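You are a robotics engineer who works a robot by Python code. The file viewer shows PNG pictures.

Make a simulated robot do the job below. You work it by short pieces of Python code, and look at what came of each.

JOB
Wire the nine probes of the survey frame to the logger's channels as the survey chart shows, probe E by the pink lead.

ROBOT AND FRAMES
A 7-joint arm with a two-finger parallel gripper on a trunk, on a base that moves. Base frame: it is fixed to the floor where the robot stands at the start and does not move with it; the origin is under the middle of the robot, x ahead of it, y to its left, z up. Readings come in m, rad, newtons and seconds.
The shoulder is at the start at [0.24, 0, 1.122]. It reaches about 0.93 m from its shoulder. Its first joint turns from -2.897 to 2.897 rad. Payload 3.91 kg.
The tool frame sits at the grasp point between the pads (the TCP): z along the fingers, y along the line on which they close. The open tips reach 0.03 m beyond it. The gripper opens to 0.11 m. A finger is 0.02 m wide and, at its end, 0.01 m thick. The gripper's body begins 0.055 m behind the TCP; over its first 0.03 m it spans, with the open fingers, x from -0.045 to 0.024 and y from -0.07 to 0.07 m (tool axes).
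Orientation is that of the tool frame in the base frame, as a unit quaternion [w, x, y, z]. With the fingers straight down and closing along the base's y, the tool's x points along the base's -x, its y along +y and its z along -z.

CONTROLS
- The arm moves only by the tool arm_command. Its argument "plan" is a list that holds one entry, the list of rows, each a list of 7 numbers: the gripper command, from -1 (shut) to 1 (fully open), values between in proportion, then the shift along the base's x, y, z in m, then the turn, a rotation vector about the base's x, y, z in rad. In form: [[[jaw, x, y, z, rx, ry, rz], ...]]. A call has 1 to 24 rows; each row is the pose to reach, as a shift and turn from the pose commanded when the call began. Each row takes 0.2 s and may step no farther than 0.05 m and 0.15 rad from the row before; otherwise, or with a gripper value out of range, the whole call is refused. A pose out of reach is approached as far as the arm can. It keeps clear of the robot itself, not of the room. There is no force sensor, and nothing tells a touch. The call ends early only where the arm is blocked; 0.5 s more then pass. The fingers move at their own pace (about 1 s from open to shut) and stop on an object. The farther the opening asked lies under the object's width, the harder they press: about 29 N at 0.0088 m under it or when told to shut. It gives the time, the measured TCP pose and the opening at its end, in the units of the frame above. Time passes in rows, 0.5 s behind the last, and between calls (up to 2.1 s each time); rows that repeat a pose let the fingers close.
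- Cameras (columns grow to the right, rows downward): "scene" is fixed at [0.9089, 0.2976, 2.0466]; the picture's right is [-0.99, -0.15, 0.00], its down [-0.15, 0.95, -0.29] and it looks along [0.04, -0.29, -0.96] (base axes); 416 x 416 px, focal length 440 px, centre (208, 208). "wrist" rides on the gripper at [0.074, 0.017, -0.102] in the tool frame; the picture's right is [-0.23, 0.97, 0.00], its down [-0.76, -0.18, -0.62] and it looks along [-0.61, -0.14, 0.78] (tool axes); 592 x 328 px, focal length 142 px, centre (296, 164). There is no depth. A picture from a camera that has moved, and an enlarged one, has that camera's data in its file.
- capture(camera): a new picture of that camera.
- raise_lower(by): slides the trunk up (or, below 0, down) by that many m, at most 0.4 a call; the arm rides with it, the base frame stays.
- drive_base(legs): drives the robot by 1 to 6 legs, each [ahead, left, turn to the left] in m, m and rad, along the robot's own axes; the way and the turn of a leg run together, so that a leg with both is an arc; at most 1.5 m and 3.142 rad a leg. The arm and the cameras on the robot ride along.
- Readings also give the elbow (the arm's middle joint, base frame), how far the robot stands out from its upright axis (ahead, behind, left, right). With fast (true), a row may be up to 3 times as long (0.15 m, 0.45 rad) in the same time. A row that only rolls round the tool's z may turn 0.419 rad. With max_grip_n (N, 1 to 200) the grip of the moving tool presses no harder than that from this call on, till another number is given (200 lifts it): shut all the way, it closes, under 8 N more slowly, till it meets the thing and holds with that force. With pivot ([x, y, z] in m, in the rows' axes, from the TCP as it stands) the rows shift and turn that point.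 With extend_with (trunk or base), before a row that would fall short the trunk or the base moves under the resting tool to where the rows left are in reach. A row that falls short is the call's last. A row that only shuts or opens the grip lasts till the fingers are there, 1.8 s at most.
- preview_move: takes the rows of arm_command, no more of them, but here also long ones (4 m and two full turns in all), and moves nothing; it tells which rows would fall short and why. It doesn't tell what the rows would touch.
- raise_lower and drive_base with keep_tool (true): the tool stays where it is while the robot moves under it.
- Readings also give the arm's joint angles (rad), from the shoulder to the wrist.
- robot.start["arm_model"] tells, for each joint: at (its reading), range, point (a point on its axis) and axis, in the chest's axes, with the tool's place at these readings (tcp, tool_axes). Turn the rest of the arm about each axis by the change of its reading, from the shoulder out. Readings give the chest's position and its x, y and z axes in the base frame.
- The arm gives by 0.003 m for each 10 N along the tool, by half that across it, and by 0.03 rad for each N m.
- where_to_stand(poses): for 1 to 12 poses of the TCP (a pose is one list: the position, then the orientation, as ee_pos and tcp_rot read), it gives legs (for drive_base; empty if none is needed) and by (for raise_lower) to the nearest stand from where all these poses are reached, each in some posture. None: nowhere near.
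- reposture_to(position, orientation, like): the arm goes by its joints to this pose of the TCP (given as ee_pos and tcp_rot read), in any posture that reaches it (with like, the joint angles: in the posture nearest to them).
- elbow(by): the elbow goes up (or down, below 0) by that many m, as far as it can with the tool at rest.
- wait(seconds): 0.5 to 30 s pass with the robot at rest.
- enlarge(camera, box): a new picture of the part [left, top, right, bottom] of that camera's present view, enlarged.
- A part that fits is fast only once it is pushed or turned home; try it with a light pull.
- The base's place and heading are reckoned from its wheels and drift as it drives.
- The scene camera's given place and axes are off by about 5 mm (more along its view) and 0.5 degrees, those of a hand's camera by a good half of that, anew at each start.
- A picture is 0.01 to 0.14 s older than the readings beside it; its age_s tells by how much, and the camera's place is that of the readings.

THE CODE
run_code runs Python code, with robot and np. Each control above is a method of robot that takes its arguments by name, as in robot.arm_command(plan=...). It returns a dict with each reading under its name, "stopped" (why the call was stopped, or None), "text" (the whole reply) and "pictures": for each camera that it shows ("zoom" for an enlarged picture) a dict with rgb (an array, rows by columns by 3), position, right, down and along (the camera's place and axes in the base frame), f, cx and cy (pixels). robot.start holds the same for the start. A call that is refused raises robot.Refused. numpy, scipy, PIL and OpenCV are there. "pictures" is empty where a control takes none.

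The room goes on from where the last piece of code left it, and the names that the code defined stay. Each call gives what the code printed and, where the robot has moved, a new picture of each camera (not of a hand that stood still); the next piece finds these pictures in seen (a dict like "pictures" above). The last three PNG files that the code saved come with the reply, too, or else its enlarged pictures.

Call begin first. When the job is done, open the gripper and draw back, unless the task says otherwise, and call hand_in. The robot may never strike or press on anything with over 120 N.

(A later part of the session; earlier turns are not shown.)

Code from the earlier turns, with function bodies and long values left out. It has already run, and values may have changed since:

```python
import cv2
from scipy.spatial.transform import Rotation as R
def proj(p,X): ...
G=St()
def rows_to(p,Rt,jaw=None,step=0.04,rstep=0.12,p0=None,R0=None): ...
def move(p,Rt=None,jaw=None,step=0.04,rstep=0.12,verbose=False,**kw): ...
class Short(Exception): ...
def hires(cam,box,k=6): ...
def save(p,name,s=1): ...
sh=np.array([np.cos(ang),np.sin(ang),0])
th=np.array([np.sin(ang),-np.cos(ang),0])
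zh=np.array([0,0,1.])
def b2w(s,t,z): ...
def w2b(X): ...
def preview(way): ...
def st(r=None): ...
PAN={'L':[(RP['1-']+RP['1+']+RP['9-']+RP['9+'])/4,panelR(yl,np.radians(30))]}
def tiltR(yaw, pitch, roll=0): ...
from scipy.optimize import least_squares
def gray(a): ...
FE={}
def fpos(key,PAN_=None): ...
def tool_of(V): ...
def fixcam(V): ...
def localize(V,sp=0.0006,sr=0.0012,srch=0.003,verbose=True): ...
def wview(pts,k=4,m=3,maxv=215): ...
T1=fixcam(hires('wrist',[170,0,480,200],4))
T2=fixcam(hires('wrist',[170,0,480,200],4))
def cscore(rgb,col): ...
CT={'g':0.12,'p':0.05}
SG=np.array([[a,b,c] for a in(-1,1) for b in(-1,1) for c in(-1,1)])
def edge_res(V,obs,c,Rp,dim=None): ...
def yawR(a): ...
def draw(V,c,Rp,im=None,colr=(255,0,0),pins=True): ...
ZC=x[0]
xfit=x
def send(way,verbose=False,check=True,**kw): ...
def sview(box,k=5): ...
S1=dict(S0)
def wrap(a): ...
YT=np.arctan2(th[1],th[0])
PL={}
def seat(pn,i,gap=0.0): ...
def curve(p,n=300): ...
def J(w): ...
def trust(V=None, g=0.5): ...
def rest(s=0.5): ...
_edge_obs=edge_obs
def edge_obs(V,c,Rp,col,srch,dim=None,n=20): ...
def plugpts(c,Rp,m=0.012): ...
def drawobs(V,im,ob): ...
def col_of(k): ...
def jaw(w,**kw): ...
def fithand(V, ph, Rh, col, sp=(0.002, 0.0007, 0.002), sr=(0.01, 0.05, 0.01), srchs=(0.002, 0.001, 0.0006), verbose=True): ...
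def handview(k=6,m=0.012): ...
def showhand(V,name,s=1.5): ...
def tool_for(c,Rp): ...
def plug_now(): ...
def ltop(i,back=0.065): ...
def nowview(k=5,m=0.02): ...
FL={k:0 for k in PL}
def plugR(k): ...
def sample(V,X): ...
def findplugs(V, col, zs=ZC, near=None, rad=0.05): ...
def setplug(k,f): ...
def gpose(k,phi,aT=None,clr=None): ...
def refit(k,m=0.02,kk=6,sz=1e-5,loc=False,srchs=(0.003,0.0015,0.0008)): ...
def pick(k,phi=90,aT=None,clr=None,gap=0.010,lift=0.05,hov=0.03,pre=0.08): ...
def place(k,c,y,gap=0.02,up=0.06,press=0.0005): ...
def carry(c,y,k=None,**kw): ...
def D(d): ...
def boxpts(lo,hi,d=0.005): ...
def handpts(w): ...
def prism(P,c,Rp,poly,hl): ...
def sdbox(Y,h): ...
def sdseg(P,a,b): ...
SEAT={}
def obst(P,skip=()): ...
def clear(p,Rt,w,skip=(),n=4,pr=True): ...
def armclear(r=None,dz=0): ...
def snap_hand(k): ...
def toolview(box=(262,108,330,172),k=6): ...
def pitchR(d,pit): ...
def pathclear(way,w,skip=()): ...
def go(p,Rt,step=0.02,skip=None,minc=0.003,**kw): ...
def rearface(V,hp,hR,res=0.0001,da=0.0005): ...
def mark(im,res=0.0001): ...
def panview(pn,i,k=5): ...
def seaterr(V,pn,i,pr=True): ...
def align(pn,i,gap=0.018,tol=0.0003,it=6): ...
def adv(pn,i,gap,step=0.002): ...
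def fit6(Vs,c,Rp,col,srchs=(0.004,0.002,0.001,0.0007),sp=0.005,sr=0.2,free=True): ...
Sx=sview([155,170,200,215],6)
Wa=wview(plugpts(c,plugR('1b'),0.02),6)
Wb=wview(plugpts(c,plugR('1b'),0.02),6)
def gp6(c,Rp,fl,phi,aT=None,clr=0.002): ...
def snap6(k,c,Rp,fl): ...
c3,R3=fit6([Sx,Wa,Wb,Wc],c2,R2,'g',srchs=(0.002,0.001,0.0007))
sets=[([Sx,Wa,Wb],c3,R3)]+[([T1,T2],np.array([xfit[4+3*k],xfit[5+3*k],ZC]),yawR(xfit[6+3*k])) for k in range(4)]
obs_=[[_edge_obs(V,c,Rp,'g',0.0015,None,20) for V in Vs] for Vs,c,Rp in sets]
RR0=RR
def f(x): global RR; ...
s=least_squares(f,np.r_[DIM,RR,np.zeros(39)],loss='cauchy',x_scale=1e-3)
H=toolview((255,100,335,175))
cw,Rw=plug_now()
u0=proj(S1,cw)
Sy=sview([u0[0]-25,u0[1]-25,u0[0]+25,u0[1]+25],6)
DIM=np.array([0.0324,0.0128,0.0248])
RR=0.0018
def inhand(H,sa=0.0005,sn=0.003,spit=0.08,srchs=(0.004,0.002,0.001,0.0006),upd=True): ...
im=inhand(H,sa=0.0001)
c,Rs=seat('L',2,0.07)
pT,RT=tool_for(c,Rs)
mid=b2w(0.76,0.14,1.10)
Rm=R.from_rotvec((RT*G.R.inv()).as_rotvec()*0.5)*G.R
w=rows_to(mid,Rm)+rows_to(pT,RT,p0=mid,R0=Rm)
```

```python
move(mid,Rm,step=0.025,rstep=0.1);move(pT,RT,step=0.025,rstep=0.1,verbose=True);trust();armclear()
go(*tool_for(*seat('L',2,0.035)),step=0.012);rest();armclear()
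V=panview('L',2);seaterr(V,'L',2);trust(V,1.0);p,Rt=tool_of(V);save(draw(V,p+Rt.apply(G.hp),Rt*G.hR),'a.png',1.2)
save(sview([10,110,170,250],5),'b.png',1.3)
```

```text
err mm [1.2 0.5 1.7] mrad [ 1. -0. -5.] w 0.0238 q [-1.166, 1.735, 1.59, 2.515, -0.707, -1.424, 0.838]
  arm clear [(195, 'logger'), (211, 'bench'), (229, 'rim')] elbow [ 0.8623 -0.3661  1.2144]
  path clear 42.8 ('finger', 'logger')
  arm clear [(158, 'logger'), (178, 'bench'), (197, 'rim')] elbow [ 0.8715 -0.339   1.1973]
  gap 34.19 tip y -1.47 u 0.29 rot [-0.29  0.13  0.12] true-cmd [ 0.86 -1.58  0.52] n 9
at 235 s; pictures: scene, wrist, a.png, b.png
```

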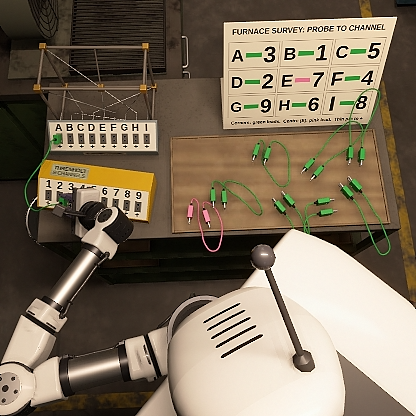

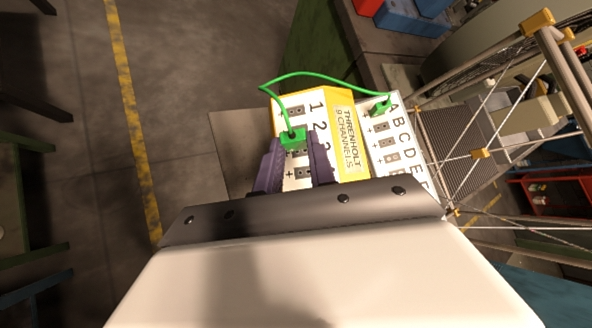

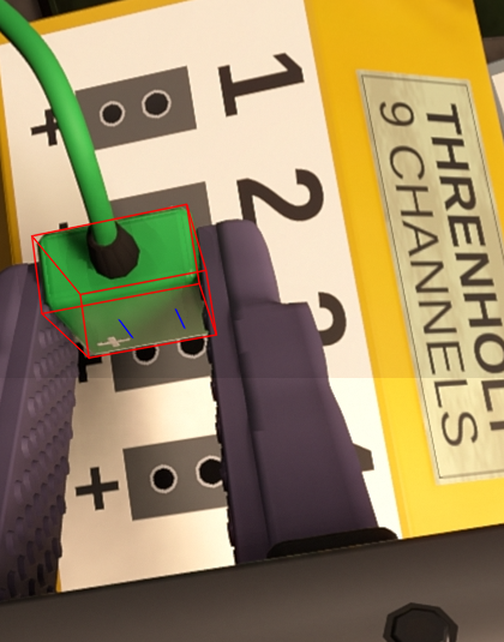

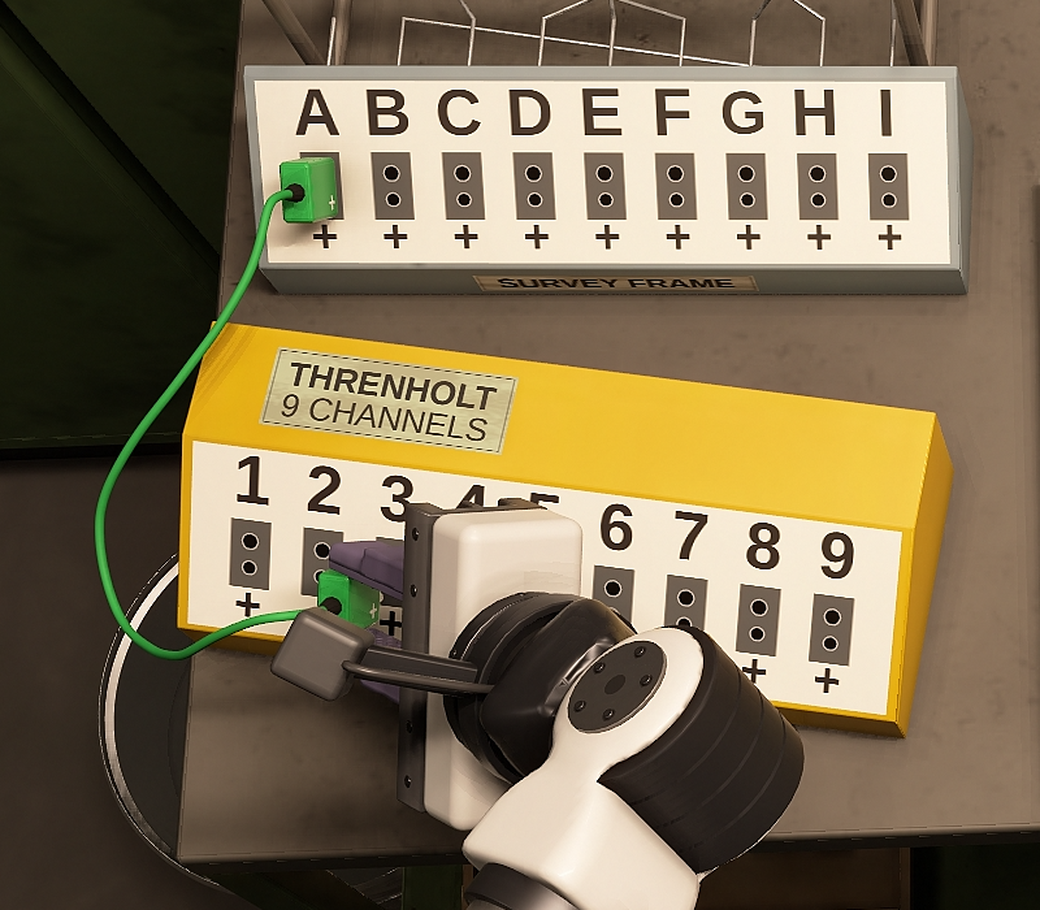

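```python
def panview(pn,i,k=5):
    w=robot.capture(camera='wrist')['pictures']['wrist'];X=np.array([fpos(q) for q in FE if abs(q[1]-i)<=(5 if q[0]==pn else 4)])
    X=X[(X-w['position'])@w['along']>0.03];uv=proj(w,X);ok=(uv[:,0]>120)&(uv[:,0]<470)&(uv[:,1]>20)&(uv[:,1]<205-(uv[:,0]-186)*0.145);uv=uv[ok]
    V=fixcam(hires('wrist',[uv[:,0].min()-10,uv[:,1].min()-10,uv[:,0].max()+10,uv[:,1].max()+10],k))
    V['n']=localize(V,sp=0.001,sr=0.001,verbose=False);return V
def enter(pn,i):
    for g in(0.014,0.0115,0.009):
        V,(gp,e,rv,lag)=adv(pn,i,g)
        if gp-g>0.0028: print('  blocked');return False
    return gp<0.0122
V=align('L',2);ok=enter('L',2);print(ok)
H2=toolview((255,100,335,175));save(draw(H2,G.hp,G.hR),'a.png',2)
```

```text
gap 17.65 tip y -0.37 u -0.47 rot [ 0.1   0.08 -0.21] true-cmd [ 0.27 -0.19 -0.44] n 18
  gap 18.47 tip y -0.38 u -0.01 rot [ 0.11  0.08 -0.21] true-cmd [-0.55 -0.2   0.02] n 19
  gap 18.46 tip y 0.81 u 0.12 rot [-0.29 -0.4   0.12] true-cmd [-0.42  0.71 -0.12] n 19
  gap 18.38 tip y -0.16 u -0.07 rot [0.35 0.16 0.21] true-cmd [-0.3  -0.35 -0.06] n 20
 cmd 14.0  gap 13.03 tip y 0.02 u 0.29 rot [0.36 0.19 0.14] true-cmd [ 1.03 -0.11  0.32] n 19
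 cmd 11.5  gap 11.14 tip y -0.07 u 0.09 rot [0.37 0.12 0.31] true-cmd [ 0.49 -0.35  0.04] n 19
 cmd 9.0  gap 9.08 tip y -0.06 u -0.03 rot [0.38 0.12 0.24] true-cmd [ 0.02 -0.27 -0.07] n 20
True
at 242 s; pictures: scene, wrist, a.png
```

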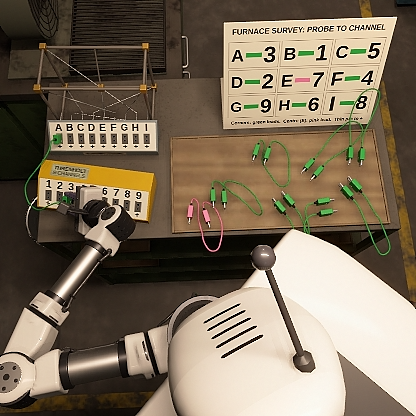

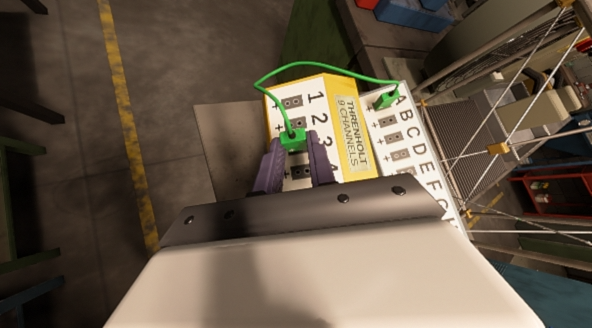

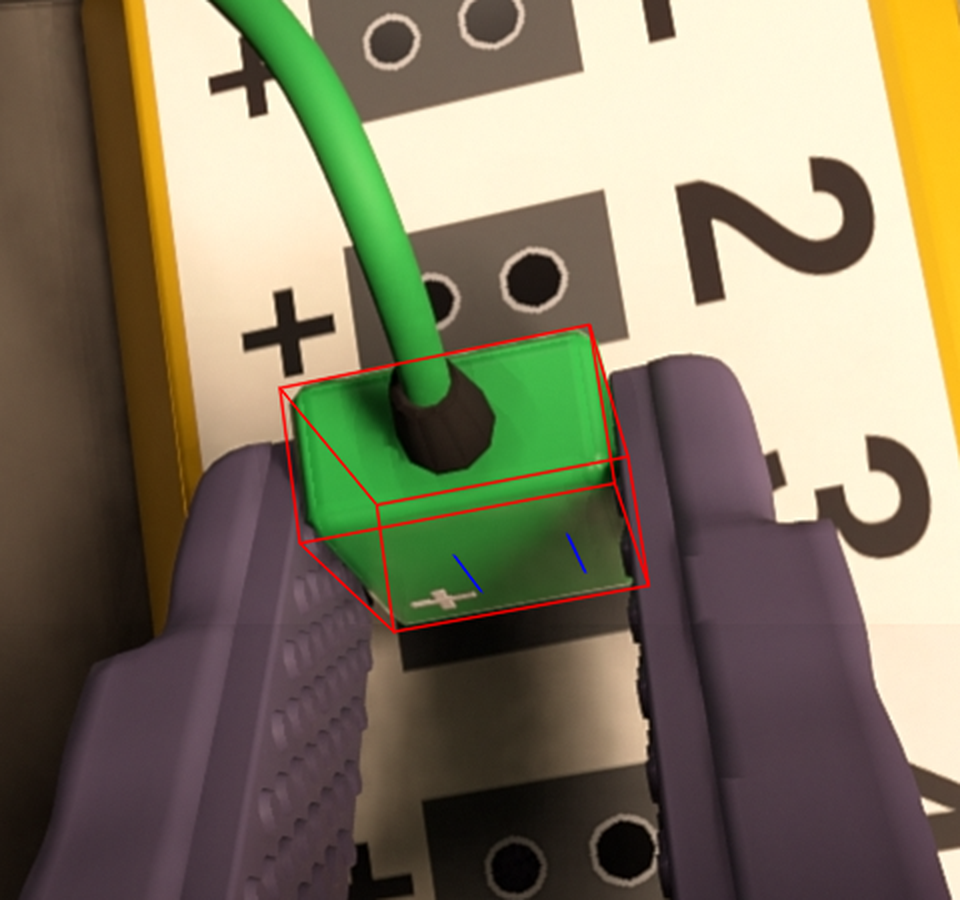

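```python
def home(pn,i,maxlag=0.0085):
    prev=None;g=0.006
    while True:
        V,(gp,e,rv,lag)=adv(pn,i,g)
        if prev is not None and gp<0.0016 and prev-gp<0.00025 and gp-g>0.005: break
        if gp-g>maxlag: print('  lag limit');break
        prev=gp;g-=0.003 if g>-0.002 else 0.0015
    g0=gp
    V,(gp,e,rv,lag)=adv(pn,i,g0+0.0015,step=0.003)
    held=gp-g0<0.0005;print('  home at %.2f, holds: %s'%(g0*1000,held))
    adv(pn,i,g0-0.004,step=0.003);move(*tool_for(*seat(pn,i,g0-0.0003)),step=0.003)
    return g0,held
print(home('L',2))
H2=toolview((255,100,335,175));save(draw(H2,G.hp,G.hR),'a.png',2)
```

```text
cmd 6.0  gap 6.16 tip y -0.04 u 0.28 rot [0.31 0.12 0.47] true-cmd [ 0.02 -0.46  0.26] n 20
 cmd 3.0  gap 5.03 tip y -0.07 u 0.29 rot [0.23 0.04 0.69] true-cmd [-1.76 -0.69  0.23] n 19
 cmd 0.0  gap 2.54 tip y -0.05 u 0.26 rot [0.03 0.07 0.63] true-cmd [-2.29 -0.61  0.31] n 19
 cmd -3.0  gap 0.36 tip y -0.04 u 0.24 rot [0.04 0.04 0.68] true-cmd [-3.09 -0.64  0.25] n 19
 cmd -4.5  gap 0.34 tip y -0.03 u 0.25 rot [ 0.04 -0.06  0.74] true-cmd [-4.54 -0.69  0.18] n 19
 cmd -6.0  gap 0.30 tip y -0.01 u 0.26 rot [-0.03 -0.13  0.99] true-cmd [-5.91 -0.88  0.16] n 19
 cmd 1.8  gap 0.37 tip y -0.09 u 0.25 rot [ 0.06 -0.06  0.23] true-cmd [ 1.53 -0.3   0.18] n 19
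  home at 0.30, holds: True
 cmd -3.7  gap 0.33 tip y -0.03 u 0.25 rot [ 0.06 -0.09  0.73] true-cmd [-3.74 -0.67  0.14] n 19
(np.float64(0.0003039881430273557), np.True_)
at 248 s; pictures: scene, wrist, a.png
```

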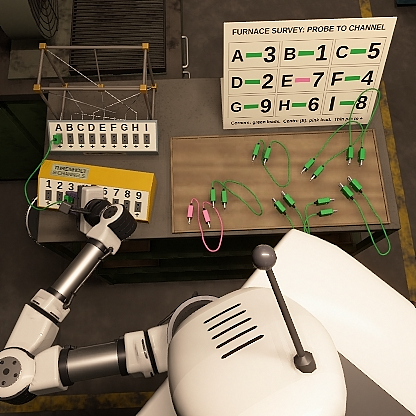

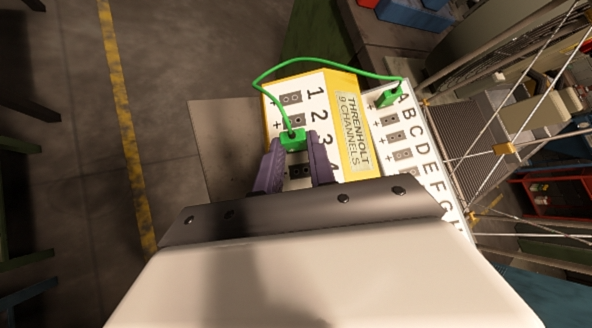

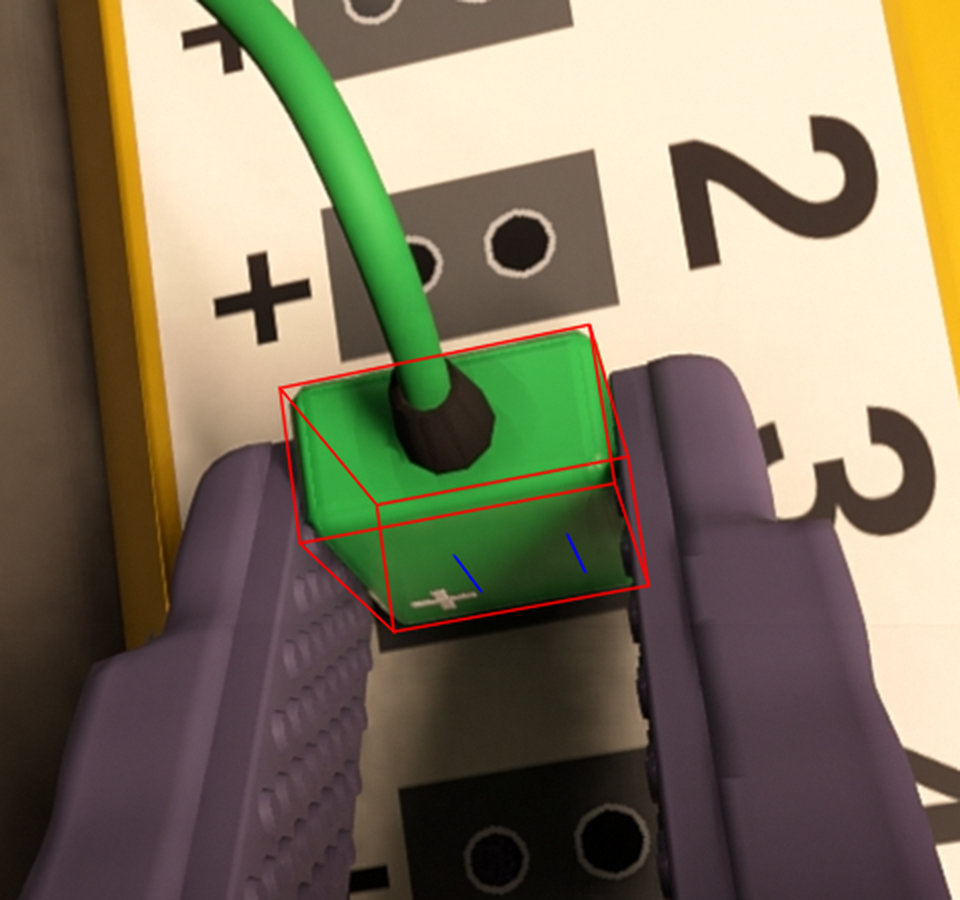

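```python
_seat=seat
def seat(pn,i,gap=0.0):
    c,Rs=_seat(pn,i,gap);return c+Rs.apply([0,0,0.00028]),Rs
def release(pn,i,gap=0.008,back=0.05):
    k=G.k;jaw((0.025 if FL[k] else 0.0125)+gap);rest();SEAT[k]=(pn,i)
    d=PAN[pn][1][:,2]*(0.6 if FL[k] or pn=='L' else 1.0)-G.R.apply([0,0,1])*0.4;d/=np.linalg.norm(d)
    go(G.p+d*0.03,G.R,step=0.008,skip=(k,),minc=0.001);go(G.p+d*(back-0.03),G.R,step=0.015,skip=(k,),minc=0.001);trust()
release('L',2,gap=0.01)
move(b2w(0.80,0.10,1.12),R.from_rotvec((tiltR(-40,0)*G.R.inv()).as_rotvec()*0.5)*G.R);move(b2w(0.74,0.10,1.16),tiltR(0,0));rest()
save(fixcam(hires('wrist',[200,0,460,190],4)),'a.png',1.2)
S=sview([20,110,410,260],4);save(S,'b.png');f=findplugs(S,'g');fp=findplugs(S,'p')
```

```text
path clear 14.9 ('finger', 'logger')
  path clear 45.6 ('finger', 'logger')
  found [0.3535 0.2266 0.9251] dir 158 flat 0 inl 63 iou 0.73 [251.  92.]
  found [0.094  0.203  0.9251] dir 170 flat 0 inl 44 iou 0.79 [210. 101.]
  found [0.3263 0.2156 0.9251] dir 145 flat 0 inl 36 iou 0.79 [135.  91.]
  found [0.0631 0.1954 0.9251] dir 168 flat 0 inl 55 iou 0.81 [152.  88.]
  found [0.2125 0.1765 0.9251] dir 135 flat 0 inl 60 iou 0.74 [229.  85.]
  found [0.1876 0.1566 0.9251] dir 135 flat 0 inl 52 iou 0.74 [254. 178.]
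  found [0.0932 0.108  0.9251] dir 34 flat 0 inl 65 iou 0.93 [119. 120.]
  found [0.1196 0.0904 0.9251] dir -147 flat 0 inl 64 iou 0.9 [121.  90.]
  found [0.4818 0.1017 0.9251] dir 179 flat 0 inl 60 iou 0.83 [254. 111.]
  found [0.452  0.0962 0.9251] dir 180 flat 0 inl 59 iou 0.83 [252. 103.]
  found [0.2791 0.077  0.9251] dir -146 flat 0 inl 59 iou 0.85 [120. 118.]
  found [0.8722 0.1155 0.9251] dir 159 flat 0 inl 21 iou 0.66 [161.  83.]
  found [0.1878 0.0683 0.9251] dir -84 flat 0 inl 41 iou 0.77 [117. 168.]
  found [0.3053 0.0591 0.9251] dir 33 flat 0 inl 52 iou 0.85 [ 84. 147.]
  found [0.1845 0.0368 0.9251] dir -84 flat 0 inl 36 iou 0.7 [ 85. 190.]
  found [0.5449 0.0603 0.9251] dir 170 flat 0 inl 54 iou 0.74 [254. 133.]
at 256 s; pictures: scene, wrist, a.png, b.png
```

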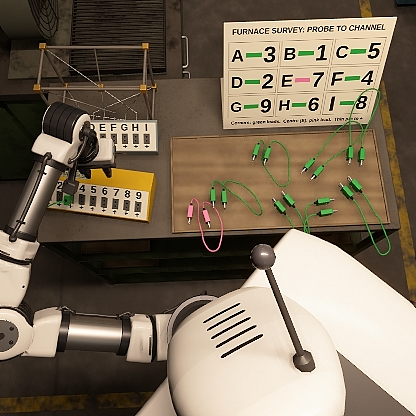

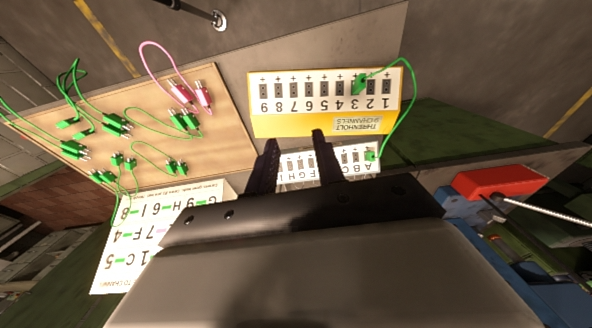

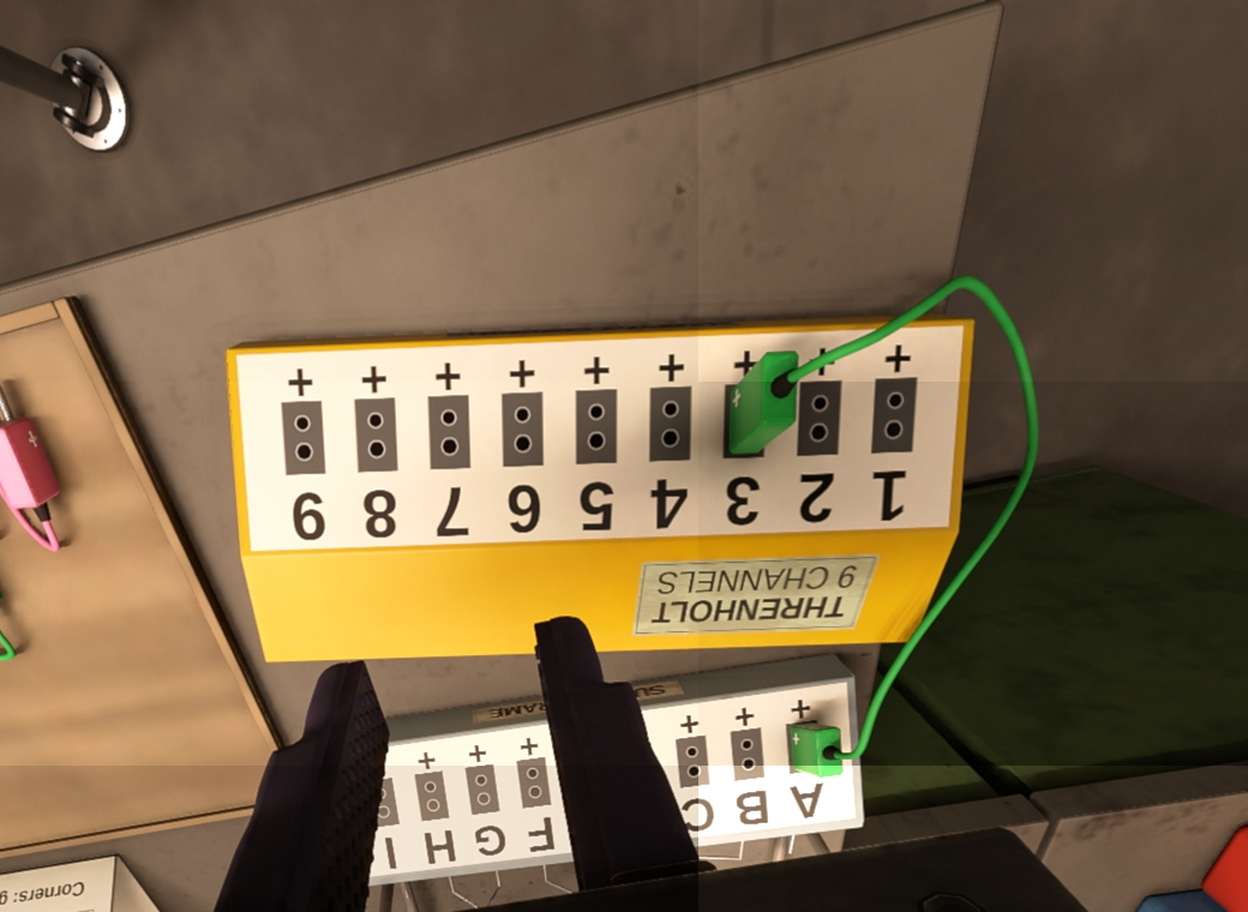

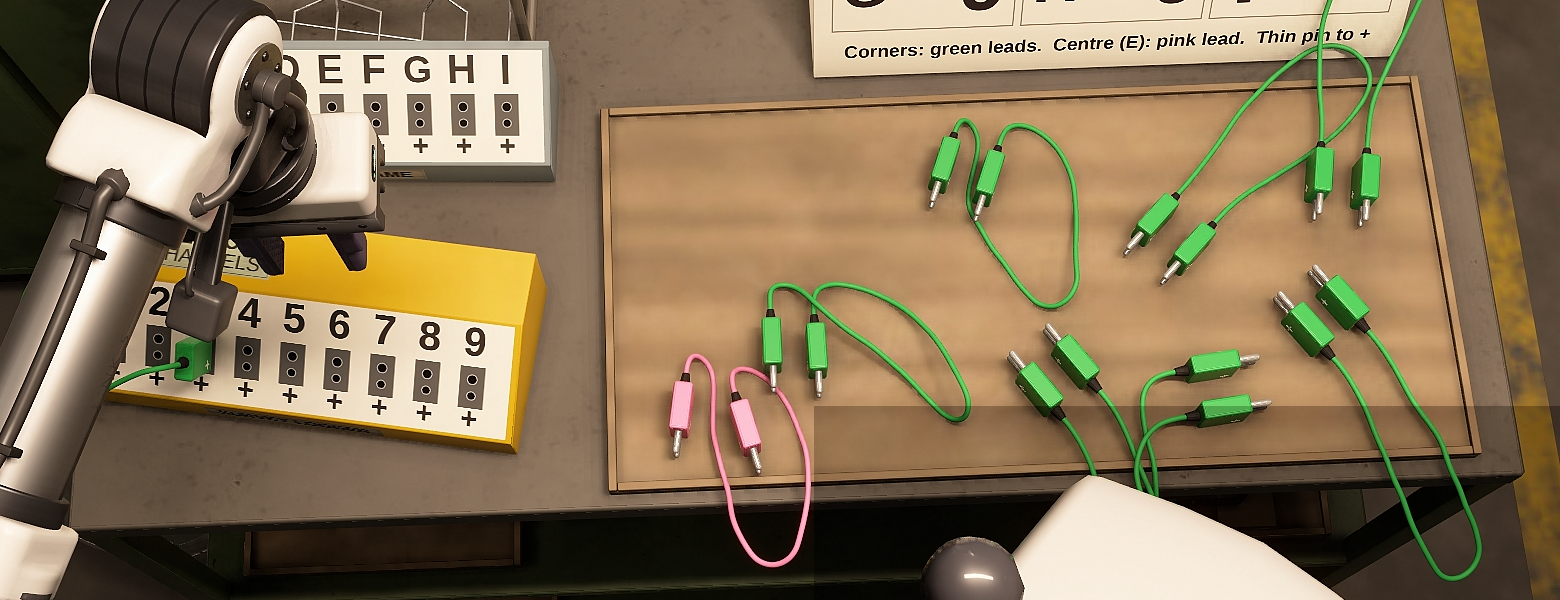

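```python
setplug('3a',fp[0])
Fl=R.from_rotvec([0,0,np.pi])
def pick(k,phi=90,aT=None,clr=None,gap=0.010,lift=0.05,hov=0.03,pre=0.08,flip=False,sz=1e-5):
    w=(0.025 if FL[k] else 0.0125)+gap;G.k=k
    def gp():
        p,Rt=gpose(k,phi,aT,clr);return p,(Rt*Fl if flip else Rt)
    p,Rt=gp()
    if clear(p,Rt,w,(k,),n=3)[0][0]<0.0012: raise Short('no room')
    if pre: move(p+zh*pre,Rt,jaw=J(w));trust()
    move(p+zh*hov,Rt,jaw=J(w),step=0.025);rest();V=refit(k)
    if V['inl']<15: save(V['im'],'a.png');raise Short('plug not where expected')
    p,Rt=gp();move(p+zh*0.006,Rt,step=0.012);trust(g=0.3);move(p,Rt,step=0.004)
    jaw(0);rest();wd=G.last['width'];print('  width',wd)
    snap6(k,PL[k][0],plugR(k),FL[k])
    if not (abs(wd-(0.0240 if FL[k] else 0.012))<0.0015): raise Short('bad grip width')
    if lift: move(G.p+zh*0.01,step=0.005);move(G.p+zh*(lift-0.01),step=0.02) if lift>0.011 else None
    return V
def dirnow():
    a=(G.R*G.hR).apply([1,0,0]);return np.degrees(wrap(np.arctan2(a[1],a[0])-YT))
def turncarry(c,dyaw,step=0.02,rstep=0.14):
    c0,R0=plug_now();n=int(max(1,np.ceil(np.linalg.norm(c-c0)/step),np.ceil(abs(np.radians(dyaw))/rstep)))
    way=[(G.jaw,*tool_for(c0+(c-c0)*j/n,yawR(np.radians(dyaw)*j/n)*R0)) for j in range(1,n+1)]
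    for i in range(0,n,12): send(way[i:i+12])
    print('  dir now',round(dirnow()),'q',G.last['joint angles'])
def spin(dyaw,p=None,rstep=0.14):
    p0,R0=G.p.copy(),G.R;p=p0 if p is None else p;n=int(max(1,np.ceil(np.linalg.norm(p-p0)/0.04),np.ceil(abs(np.radians(dyaw))/rstep)))
    way=[(G.jaw,p0+(p-p0)*j/n,yawR(np.radians(dyaw)*j/n)*R0) for j in range(1,n+1)]
    for i in range(0,n,12): send(way[i:i+12])
move(b2w(0.56,0.12,1.10),tiltR(0,0))
V=pick('2a',90,aT=-0.003,flip=True,lift=0.04);save(V['im'],'a.png')
turncarry(b2w(0.50,0.17,0.97),-130);turncarry(b2w(0.535,0.255,0.95),-65);rest()
save(sview([150,120,290,240],5),'b.png',1.3)
```

```text
clear [(2.0, 'finger', '2b'), (4.0, 'finger', 'tray'), (9.7, 'finger', 'bench')]
plug [0.482  0.1006 0.9251] dir 179.0 n 49 inl 44 med 0.1
  refit d [ 0.1 -0.9  0. ] -0.3
  width 0.0118
  dir now 49 q [-0.171, 1.676, 1.517, 2.053, -1.693, -1.571, 1.204]
  dir now -16 q [-0.101, 1.62, 1.546, 1.758, -1.62, -1.581, 2.571]
at 272 s; pictures: scene, wrist, a.png, b.png
```

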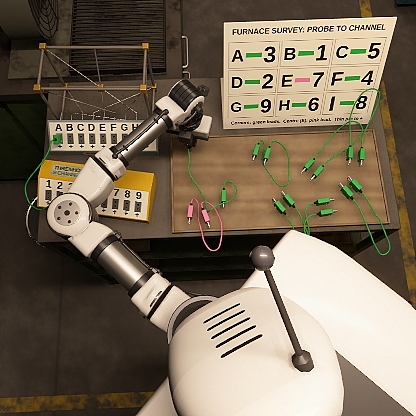

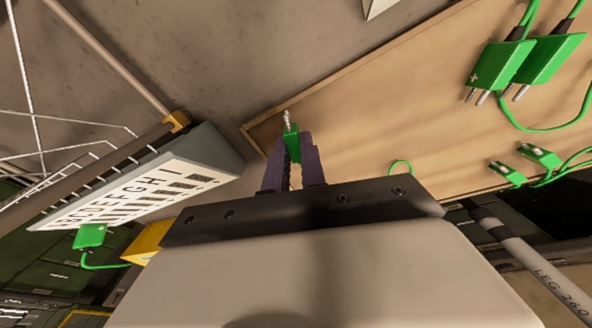

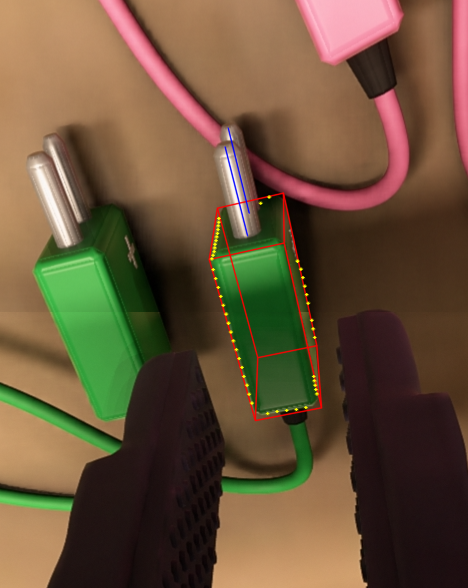

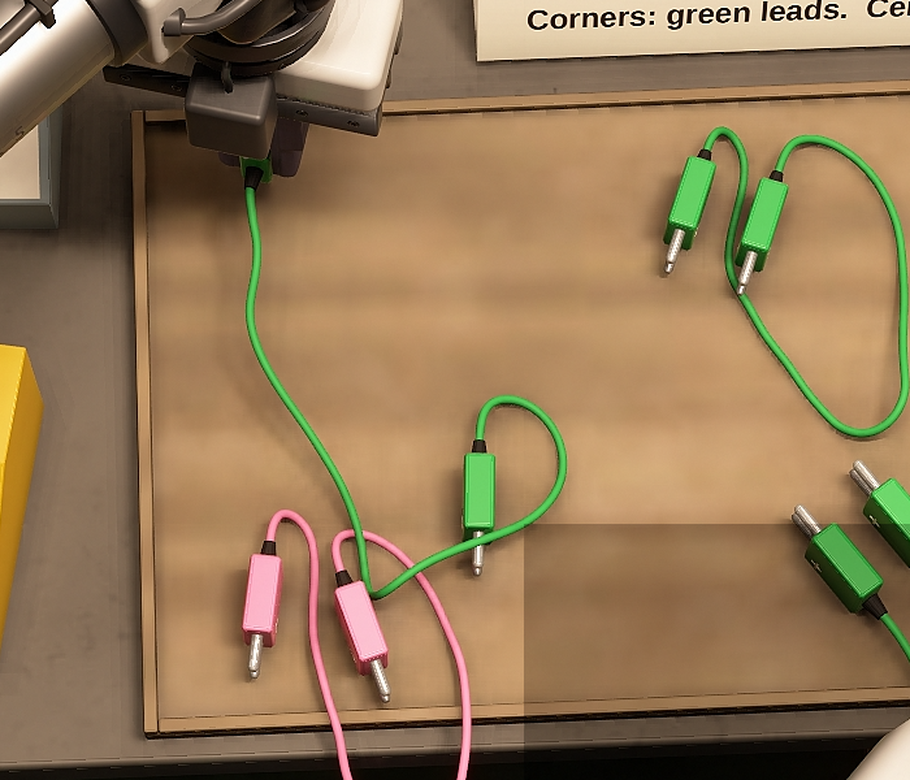

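```python
def place(k,c,dr,gap=0.025,up=0.06,press=0.0004):
    c=c.copy();y=D(dr);Rp=yawR(y)*R.from_rotvec([FL[k]*np.pi/2,0,0]);p,Rt=tool_for(c,Rp)
    move(p+zh*0.012,Rt,step=0.02);rest();V=handview(3,0.004);trust(V,0.8)
    move(p+zh*0.003,Rt,step=0.005);move(p-zh*press,Rt,step=0.002);rest(1)
    jaw((0.025 if FL[k] else 0.0125)+gap);rest();PL[k]=(c,y)
    move(G.p+zh*0.03,step=0.015);rest();V=refit(k,kk=5,m=0.025,srchs=(0.005,0.003,0.0015,0.0008))
    if up>0.03: move(G.p+zh*(up-0.03),step=0.03)
    return V
V=place('2a',b2w(0.535,0.246,ZC),-12,up=0.08);save(V['im'],'a.png')
spin(190,b2w(0.62,0.12,1.10));rest()
save(sview([150,120,290,240],5),'b.png',1.3)
```

```text
plug [0.534  0.2453 0.9251] dir -3.7 n 9 inl 7 med 0.15
  refit d [-1.  -0.7 -0. ] 8.3
at 285 s; pictures: scene, wrist, a.png, b.png
```

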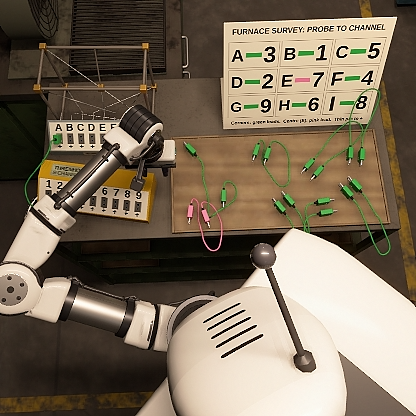

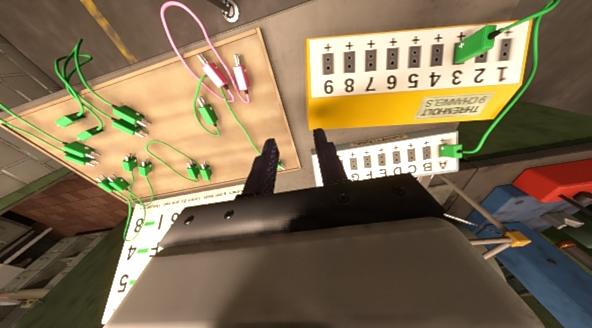

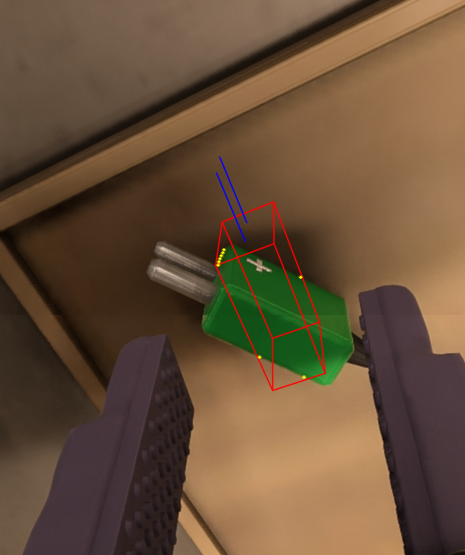

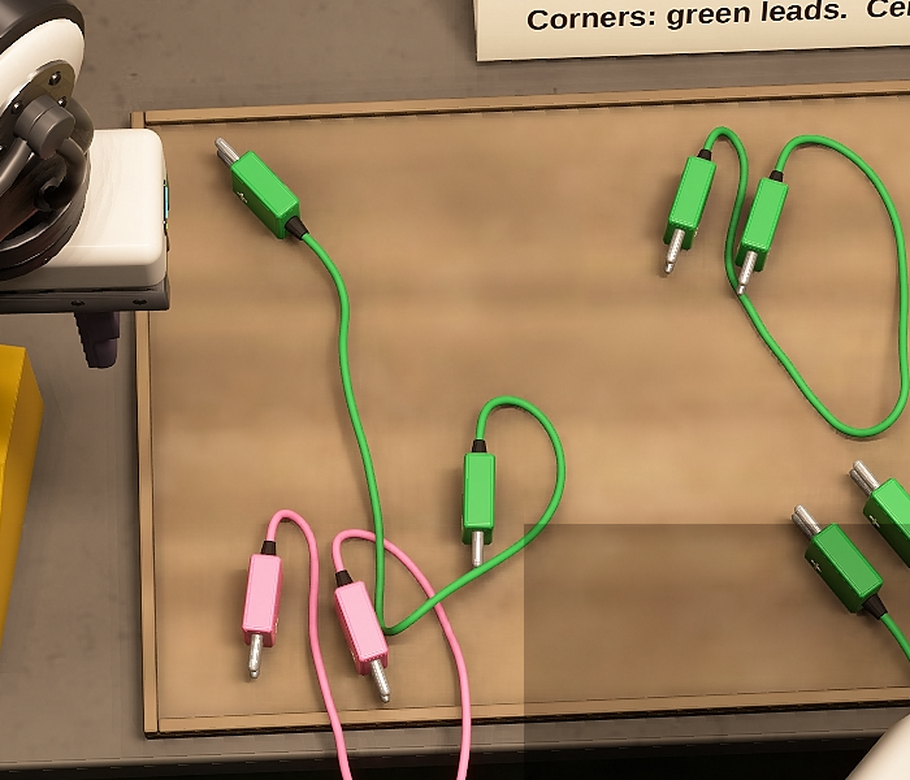

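```python
def survey(box=(140,120,300,240),k=5,cols='g',name='b.png',sc=1.2):
    S=sview(box,k);out=[]
    for c_ in cols: out+=findplugs(S,c_)
    im=S['rgb'].copy()
    for j,f_ in enumerate(out):
        u=proj(S,f_[0]+yawR(f_[1]).apply([0.045,0,0]));u0=proj(S,f_[0]+yawR(f_[1]).apply([0.033,0,0]));cv2.arrowedLine(im,tuple(u0.astype(int)),tuple(u.astype(int)),(0,0,255),1,cv2.LINE_AA,tipLength=0.4)
    save(im,name,sc);G.S=S;return out
def nearest(fs,k=None,c=None):
    c=PL[k][0] if c is None else c;return min(fs,key=lambda f_:np.linalg.norm((f_[0]-c)[:2]))
def adopt(k,fs,c=None,dr=None):
    f_=list(nearest(fs,k,c));ref=PL[k][1] if dr is None else D(dr)
    if abs(wrap(f_[1]-ref))>np.pi/2: f_[1]=wrap(f_[1]+np.pi);f_[2]=-f_[2];print('  (direction flipped)')
    setplug(k,f_);print(k,np.round(w2b(f_[0]),4),round(np.degrees(wrap(f_[1]-YT))),f_[2])
fs=survey();adopt('2a',fs,dr=40);adopt('2b',fs)
V=pick('2b',90,flip=True,lift=0.05)
turncarry(b2w(0.43,0.17,0.975),-100);turncarry(b2w(0.445,0.235,0.95),-60)
V=place('2b',b2w(0.445,0.238,ZC),20,up=0.08);save(V['im'],'a.png')
spin(160,b2w(0.62,0.12,1.10));rest();fs=survey()
```

```text
found [0.5349 0.2408 0.9251] dir 38 flat 0 inl 57 iou 0.85 [113. 147.]
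  found [0.3535 0.2263 0.9251] dir 158 flat 0 inl 63 iou 0.78 [255.  71.]
  found [0.3238 0.2142 0.9251] dir 158 flat 0 inl 62 iou 0.76 [255.  65.]
  found [0.4533 0.0985 0.9251] dir 175 flat 0 inl 63 iou 0.81 [253. 114.]
  found [0.2792 0.0769 0.9251] dir 34 flat 0 inl 58 iou 0.88 [ 84. 140.]
  found [0.3054 0.0591 0.9251] dir 33 flat 0 inl 55 iou 0.87 [ 84. 123.]
2a [0.5349 0.2408 0.9251] 38 0
2b [0.4533 0.0985 0.9251] 175 0
  clear [(4.0, 'finger', 'tray'), (9.7, 'finger', 'bench'), (34.8, 'finger', '3b')]
plug [0.4539 0.098  0.9251] dir 175.0 n 52 inl 43 med 0.08
  refit d [ 0.6 -0.5  0. ] 0.0
  width 0.0116
  dir now 75 q [-0.002, 1.688, 1.536, 2.023, -1.691, -1.548, 0.613]
  dir now 15 q [0.056, 1.607, 1.573, 1.803, -1.611, -1.557, 1.82]
plug [0.4463 0.2305 0.9251] dir 28.7 n 32 inl 26 med 0.12
  refit d [ 1.3 -7.5 -0. ] 8.7
  found [0.5345 0.2408 0.9251] dir 40 flat 0 inl 57 iou 0.86 [113. 128.]
  found [0.3535 0.2263 0.9251] dir 158 flat 0 inl 63 iou 0.78 [255.  73.]
  found [0.4488 0.2298 0.9251] dir 43 flat 0 inl 57 iou 0.88 [107. 119.]
  found [0.3238 0.2142 0.9251] dir 158 flat 0 inl 62 iou 0.76 [255.  69.]
  found [0.2792 0.0769 0.9251] dir 34 flat 0 inl 58 iou 0.87 [ 85. 135.]
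  found [0.3054 0.0591 0.9251] dir 33 flat 0 inl 52 iou 0.85 [ 84. 125.]
at 312 s; pictures: scene, wrist, a.png, b.png
```

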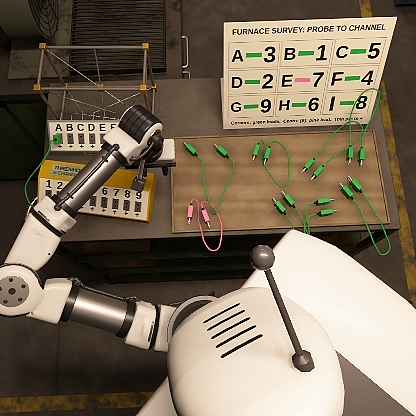

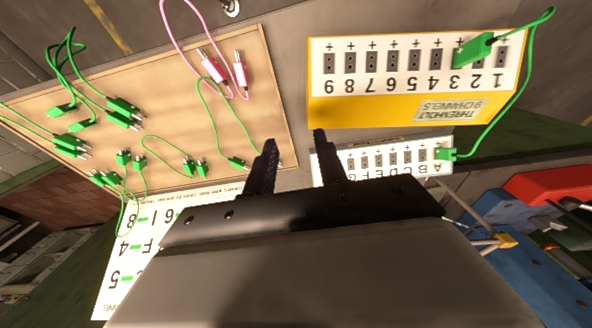

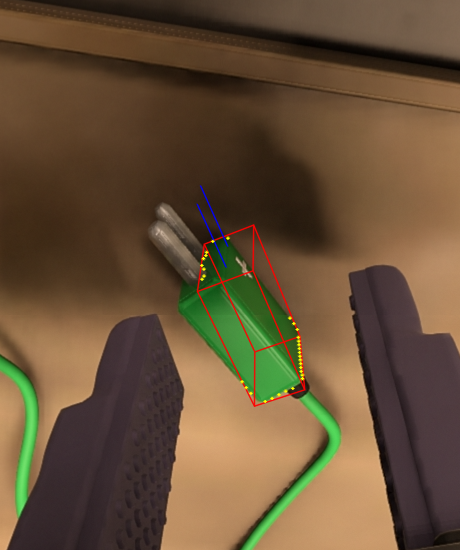

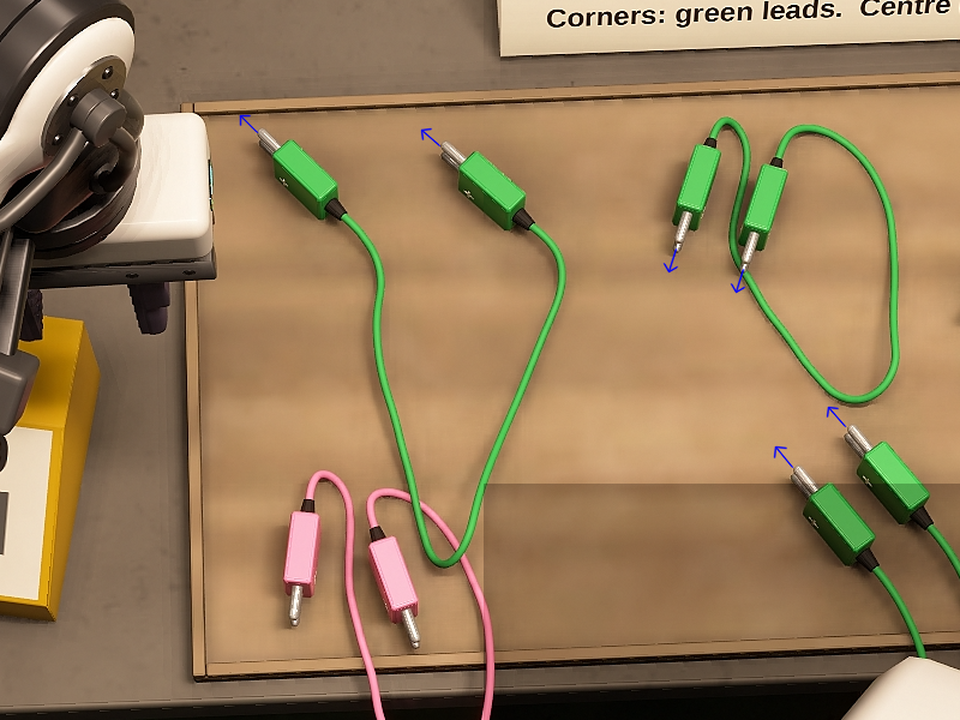

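```python
adopt('2a',fs);adopt('2b',fs,dr=40)
_edge_obs2=edge_obs
def edge_obs(V,c,Rp,col,srch,dim=None,n=20):
    ob=_edge_obs2(V,c,Rp,col,srch,dim,n)
    if V.get('cam')!='wrist': return ob
    v=Rp.inv().apply(V['position']-c);out=[]
    for o in ob:
        s1,s2=SG[o[0]],SG[o[1]];m=(s1+s2)/2*DIM/2;d=v-m;d/=np.linalg.norm(d)
        cs=max(d[j]*s1[j] for j in range(3) if s1[j]==s2[j])
        if cs>0.2: out.append(o)
    return out
def lowcheck(k,sa=0.0005):
    c,y=PL[k];V=wview(plugpts(c,plugR(k),0.012),6);trust(V,0.7);p,Rt=tool_of(V);fl=FL[k]
    hp=Rt.inv().apply(c-p);hR=Rt.inv()*plugR(k)
    hp2,hR2=fithand(V,hp,hR,col_of(k),(sa,0.0004,0.003) if fl else (sa,0.003,0.0004),(0.003,0.03,0.003) if fl else (0.003,0.003,0.03),(0.004,0.002,0.001))
    c2=p+Rt.apply(hp2);R2=Rt*hR2;a=R2.apply([1,0,0]);V['im']=drawobs(V,draw(V,c2,R2),V['ob'])
    if len(V['ob'])>=8: PL[k]=(np.array([c2[0],c2[1],c[2]]),np.arctan2(a[1],a[0]))
    else: print('  few edges')
    return V
def upelbow(z=1.13):
    if G.last['elbow'][2]<z:
        G.last=robot.elbow(by=float(z-G.last['elbow'][2]+0.02))
def hover_low(k,phi,clr=None,aT=None,gap=0.012):
    G.k=k;w=(0.025 if FL[k] else 0.0125)+gap;clr=(0.002 if FL[k] else 0.005) if clr is None else clr;G.gp=(phi,aT,clr)
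    p,Rt=gpose(k,*G.gp)
    if clear(p,Rt,w,(k,))[0][0]<0.0012: raise Short('no room')
    way=rows_to(p+zh*0.09,Rt,jaw=J(w));pathclear(way,w);send(way);trust();upelbow(1.17);armclear(dz=-0.09)
    go(p+zh*0.03,Rt,minc=0.002);rest();V=lowcheck(k);armclear(dz=-0.03);return V
def down_low(k):
    p,Rt=gpose(k,*G.gp);go(p+zh*0.010,Rt,step=0.008,minc=0.001);rest();V1=lowcheck(k)
    p,Rt=gpose(k,*G.gp);go(p,Rt,step=0.004,minc=0.001);rest();V2=lowcheck(k);return V1,V2
def side(*ims):
    h=max(i.shape[0] for i in ims);return np.hstack([np.pad(i,((0,h-i.shape[0]),(0,4),(0,0))) for i in ims])
V0=hover_low('2a',34);V1,V2=down_low('2a');save(side(V0['im'],V1['im'],V2['im']),'a.png',1.3);st()
```

```text
2a [0.5345 0.2408 0.9251] 40 0
2b [0.4488 0.2298 0.9251] 43 0
  clear [(5.2, 'finger', 'tray'), (9.4, 'cam', 'tray'), (10.9, 'finger', 'bench'), (15.1, 'cam', 'bench')]
  path clear 70.5 ('finger', '2a')
  arm clear [(95, '3b'), (95, 'tray'), (101, 'bench')] elbow [0.7437 0.0037 1.2576]
  path clear 35.2 ('finger', 'tray')
in hand: d mm [0.28 0.25 0.25] deg [-0.03  0.01  0.17] n 32 inl 32
  arm clear [(94, 'tray'), (97, '3b'), (100, 'bench')] elbow [0.7414 0.018  1.2256]
  path clear 15.2 ('finger', 'tray')
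in hand: d mm [ 0.08 -0.17  0.6 ] deg [-0.01  0.01 -0.02] n 15 inl 15
  path clear 5.2 ('finger', 'tray')
in hand: d mm [ 0.05 -0.54  0.76] deg [0.01 0.   0.03] n 15 inl 15
tcp b [0.5214 0.227  0.9429] elbow b [0.731  0.0278 1.2065] q [0.08, 1.751, 1.963, 2.208, -0.712, -1.772, -2.265] w 0.0248 chest z 1.1567
at 319 s; pictures: scene, wrist, a.png
```

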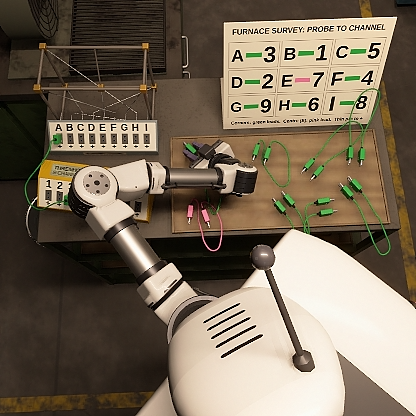

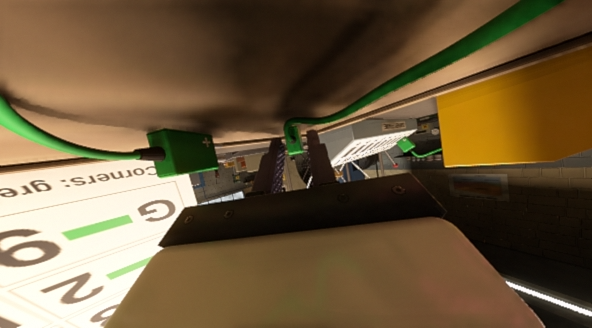

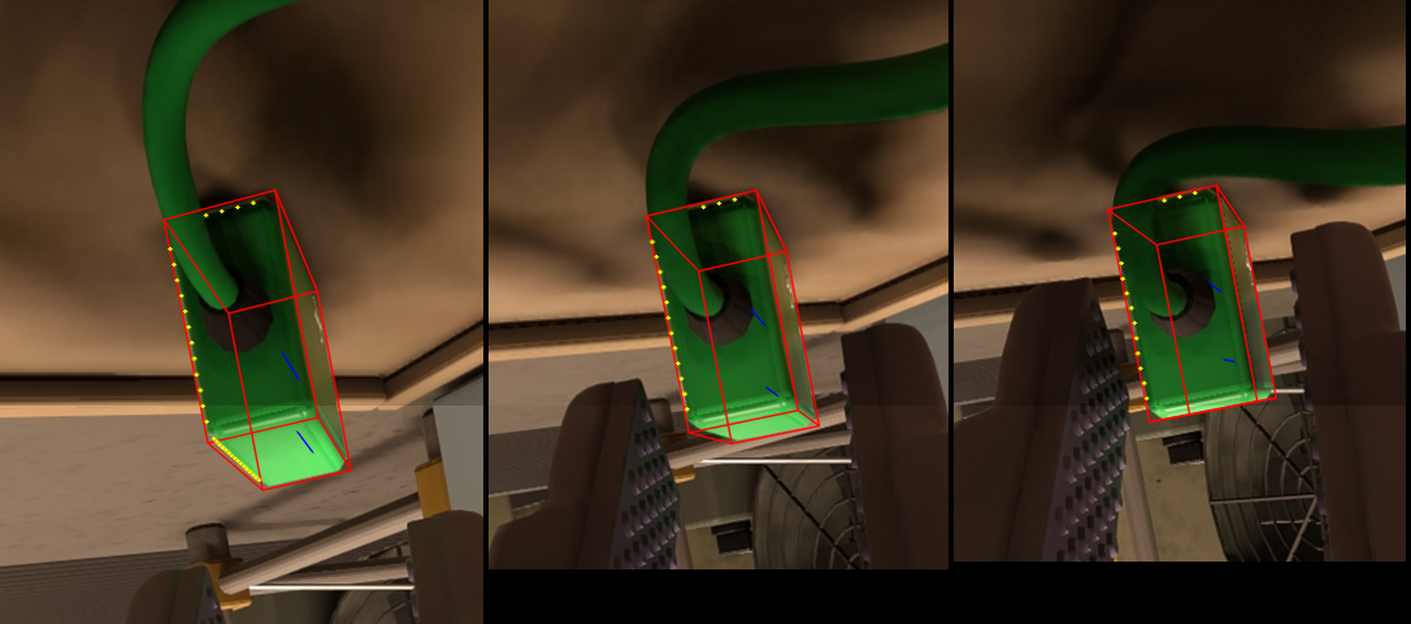

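```python
def grip(k):
    jaw(0);rest();wd=G.last['width'];print('  width',wd);snap6(k,PL[k][0],plugR(k),FL[k])
    if not (abs(wd-(0.0240 if FL[k] else 0.012))<0.0015): raise Short('bad grip width')
    move(G.p+zh*0.01,step=0.004);move(G.p+zh*0.04,step=0.02)
def rearfit(H,upd=True):
    # top and bottom edge of the plug's rear face, for a grip on the thin sides
    res=0.0001;im=rearface(H,G.hp,G.hR,res,da=0.001);s=cv2.GaussianBlur(cscore(im,col_of(G.k)),(0,0),1.5);h,w=s.shape;lum=cv2.GaussianBlur(gray(im),(0,0),1.5)
    ed=[]
    for sg in(-1,1):
        y0=int(h/2+sg*124);ys=[]
        for x in range(w//2-40,w//2+41,4):
            pr=s[y0-30:y0+31,x][::sg];gr=-np.gradient(pr)
            if pr[:8].mean()<CT[col_of(G.k)] or pr[-8:].mean()>CT[col_of(G.k)]: continue
            k=np.where(pr>pr[-8:].mean()+0.35*(np.percentile(pr[:25],70)-pr[-8:].mean()))[0].max();ys.append(y0+sg*(k+0.5-30)+0.5)
        ed.append(np.median(ys) if len(ys)>=4 else np.nan)
    top,bot=(h/2-ed[0])*res,(h/2-ed[1])*res;print('  rear face top %.2f bottom %.2f'%(top*1000,bot*1000))
    return top,bot,im
grip('2a');Ha=toolview()
move(*tool_for(b2w(0.57,0.21,1.03),pitchR(20,30)),step=0.025)
go(*tool_for(b2w(0.68,0.20,1.08),seat('F',1)[1]));rest();Hb=toolview()
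ta=rearfit(Ha);tb=rearfit(Hb);save(side(mark(ta[2]),mark(tb[2])),'a.png',2);print(G.hp)
fs=survey()
```

```text
width 0.0119
  path clear 77.4 ('finger', 'logger')
  rear face top 13.50 bottom -11.40
  rear face top 13.00 bottom -11.60
[0.0039 0.     0.0264]
  found [0.3535 0.2263 0.9251] dir 158 flat 0 inl 63 iou 0.78 [255.  72.]
  found [0.3238 0.2142 0.9251] dir 158 flat 0 inl 62 iou 0.76 [255.  68.]
  found [0.4913 0.211  0.9251] dir 2 flat 0 inl 50 iou 0.83 [ 57. 196.]
  found [0.2792 0.0769 0.9251] dir 34 flat 0 inl 58 iou 0.87 [ 84. 135.]
  found [0.3054 0.0592 0.9251] dir 33 flat 0 inl 50 iou 0.76 [ 84. 125.]
at 327 s; pictures: scene, wrist, a.png, b.png
```

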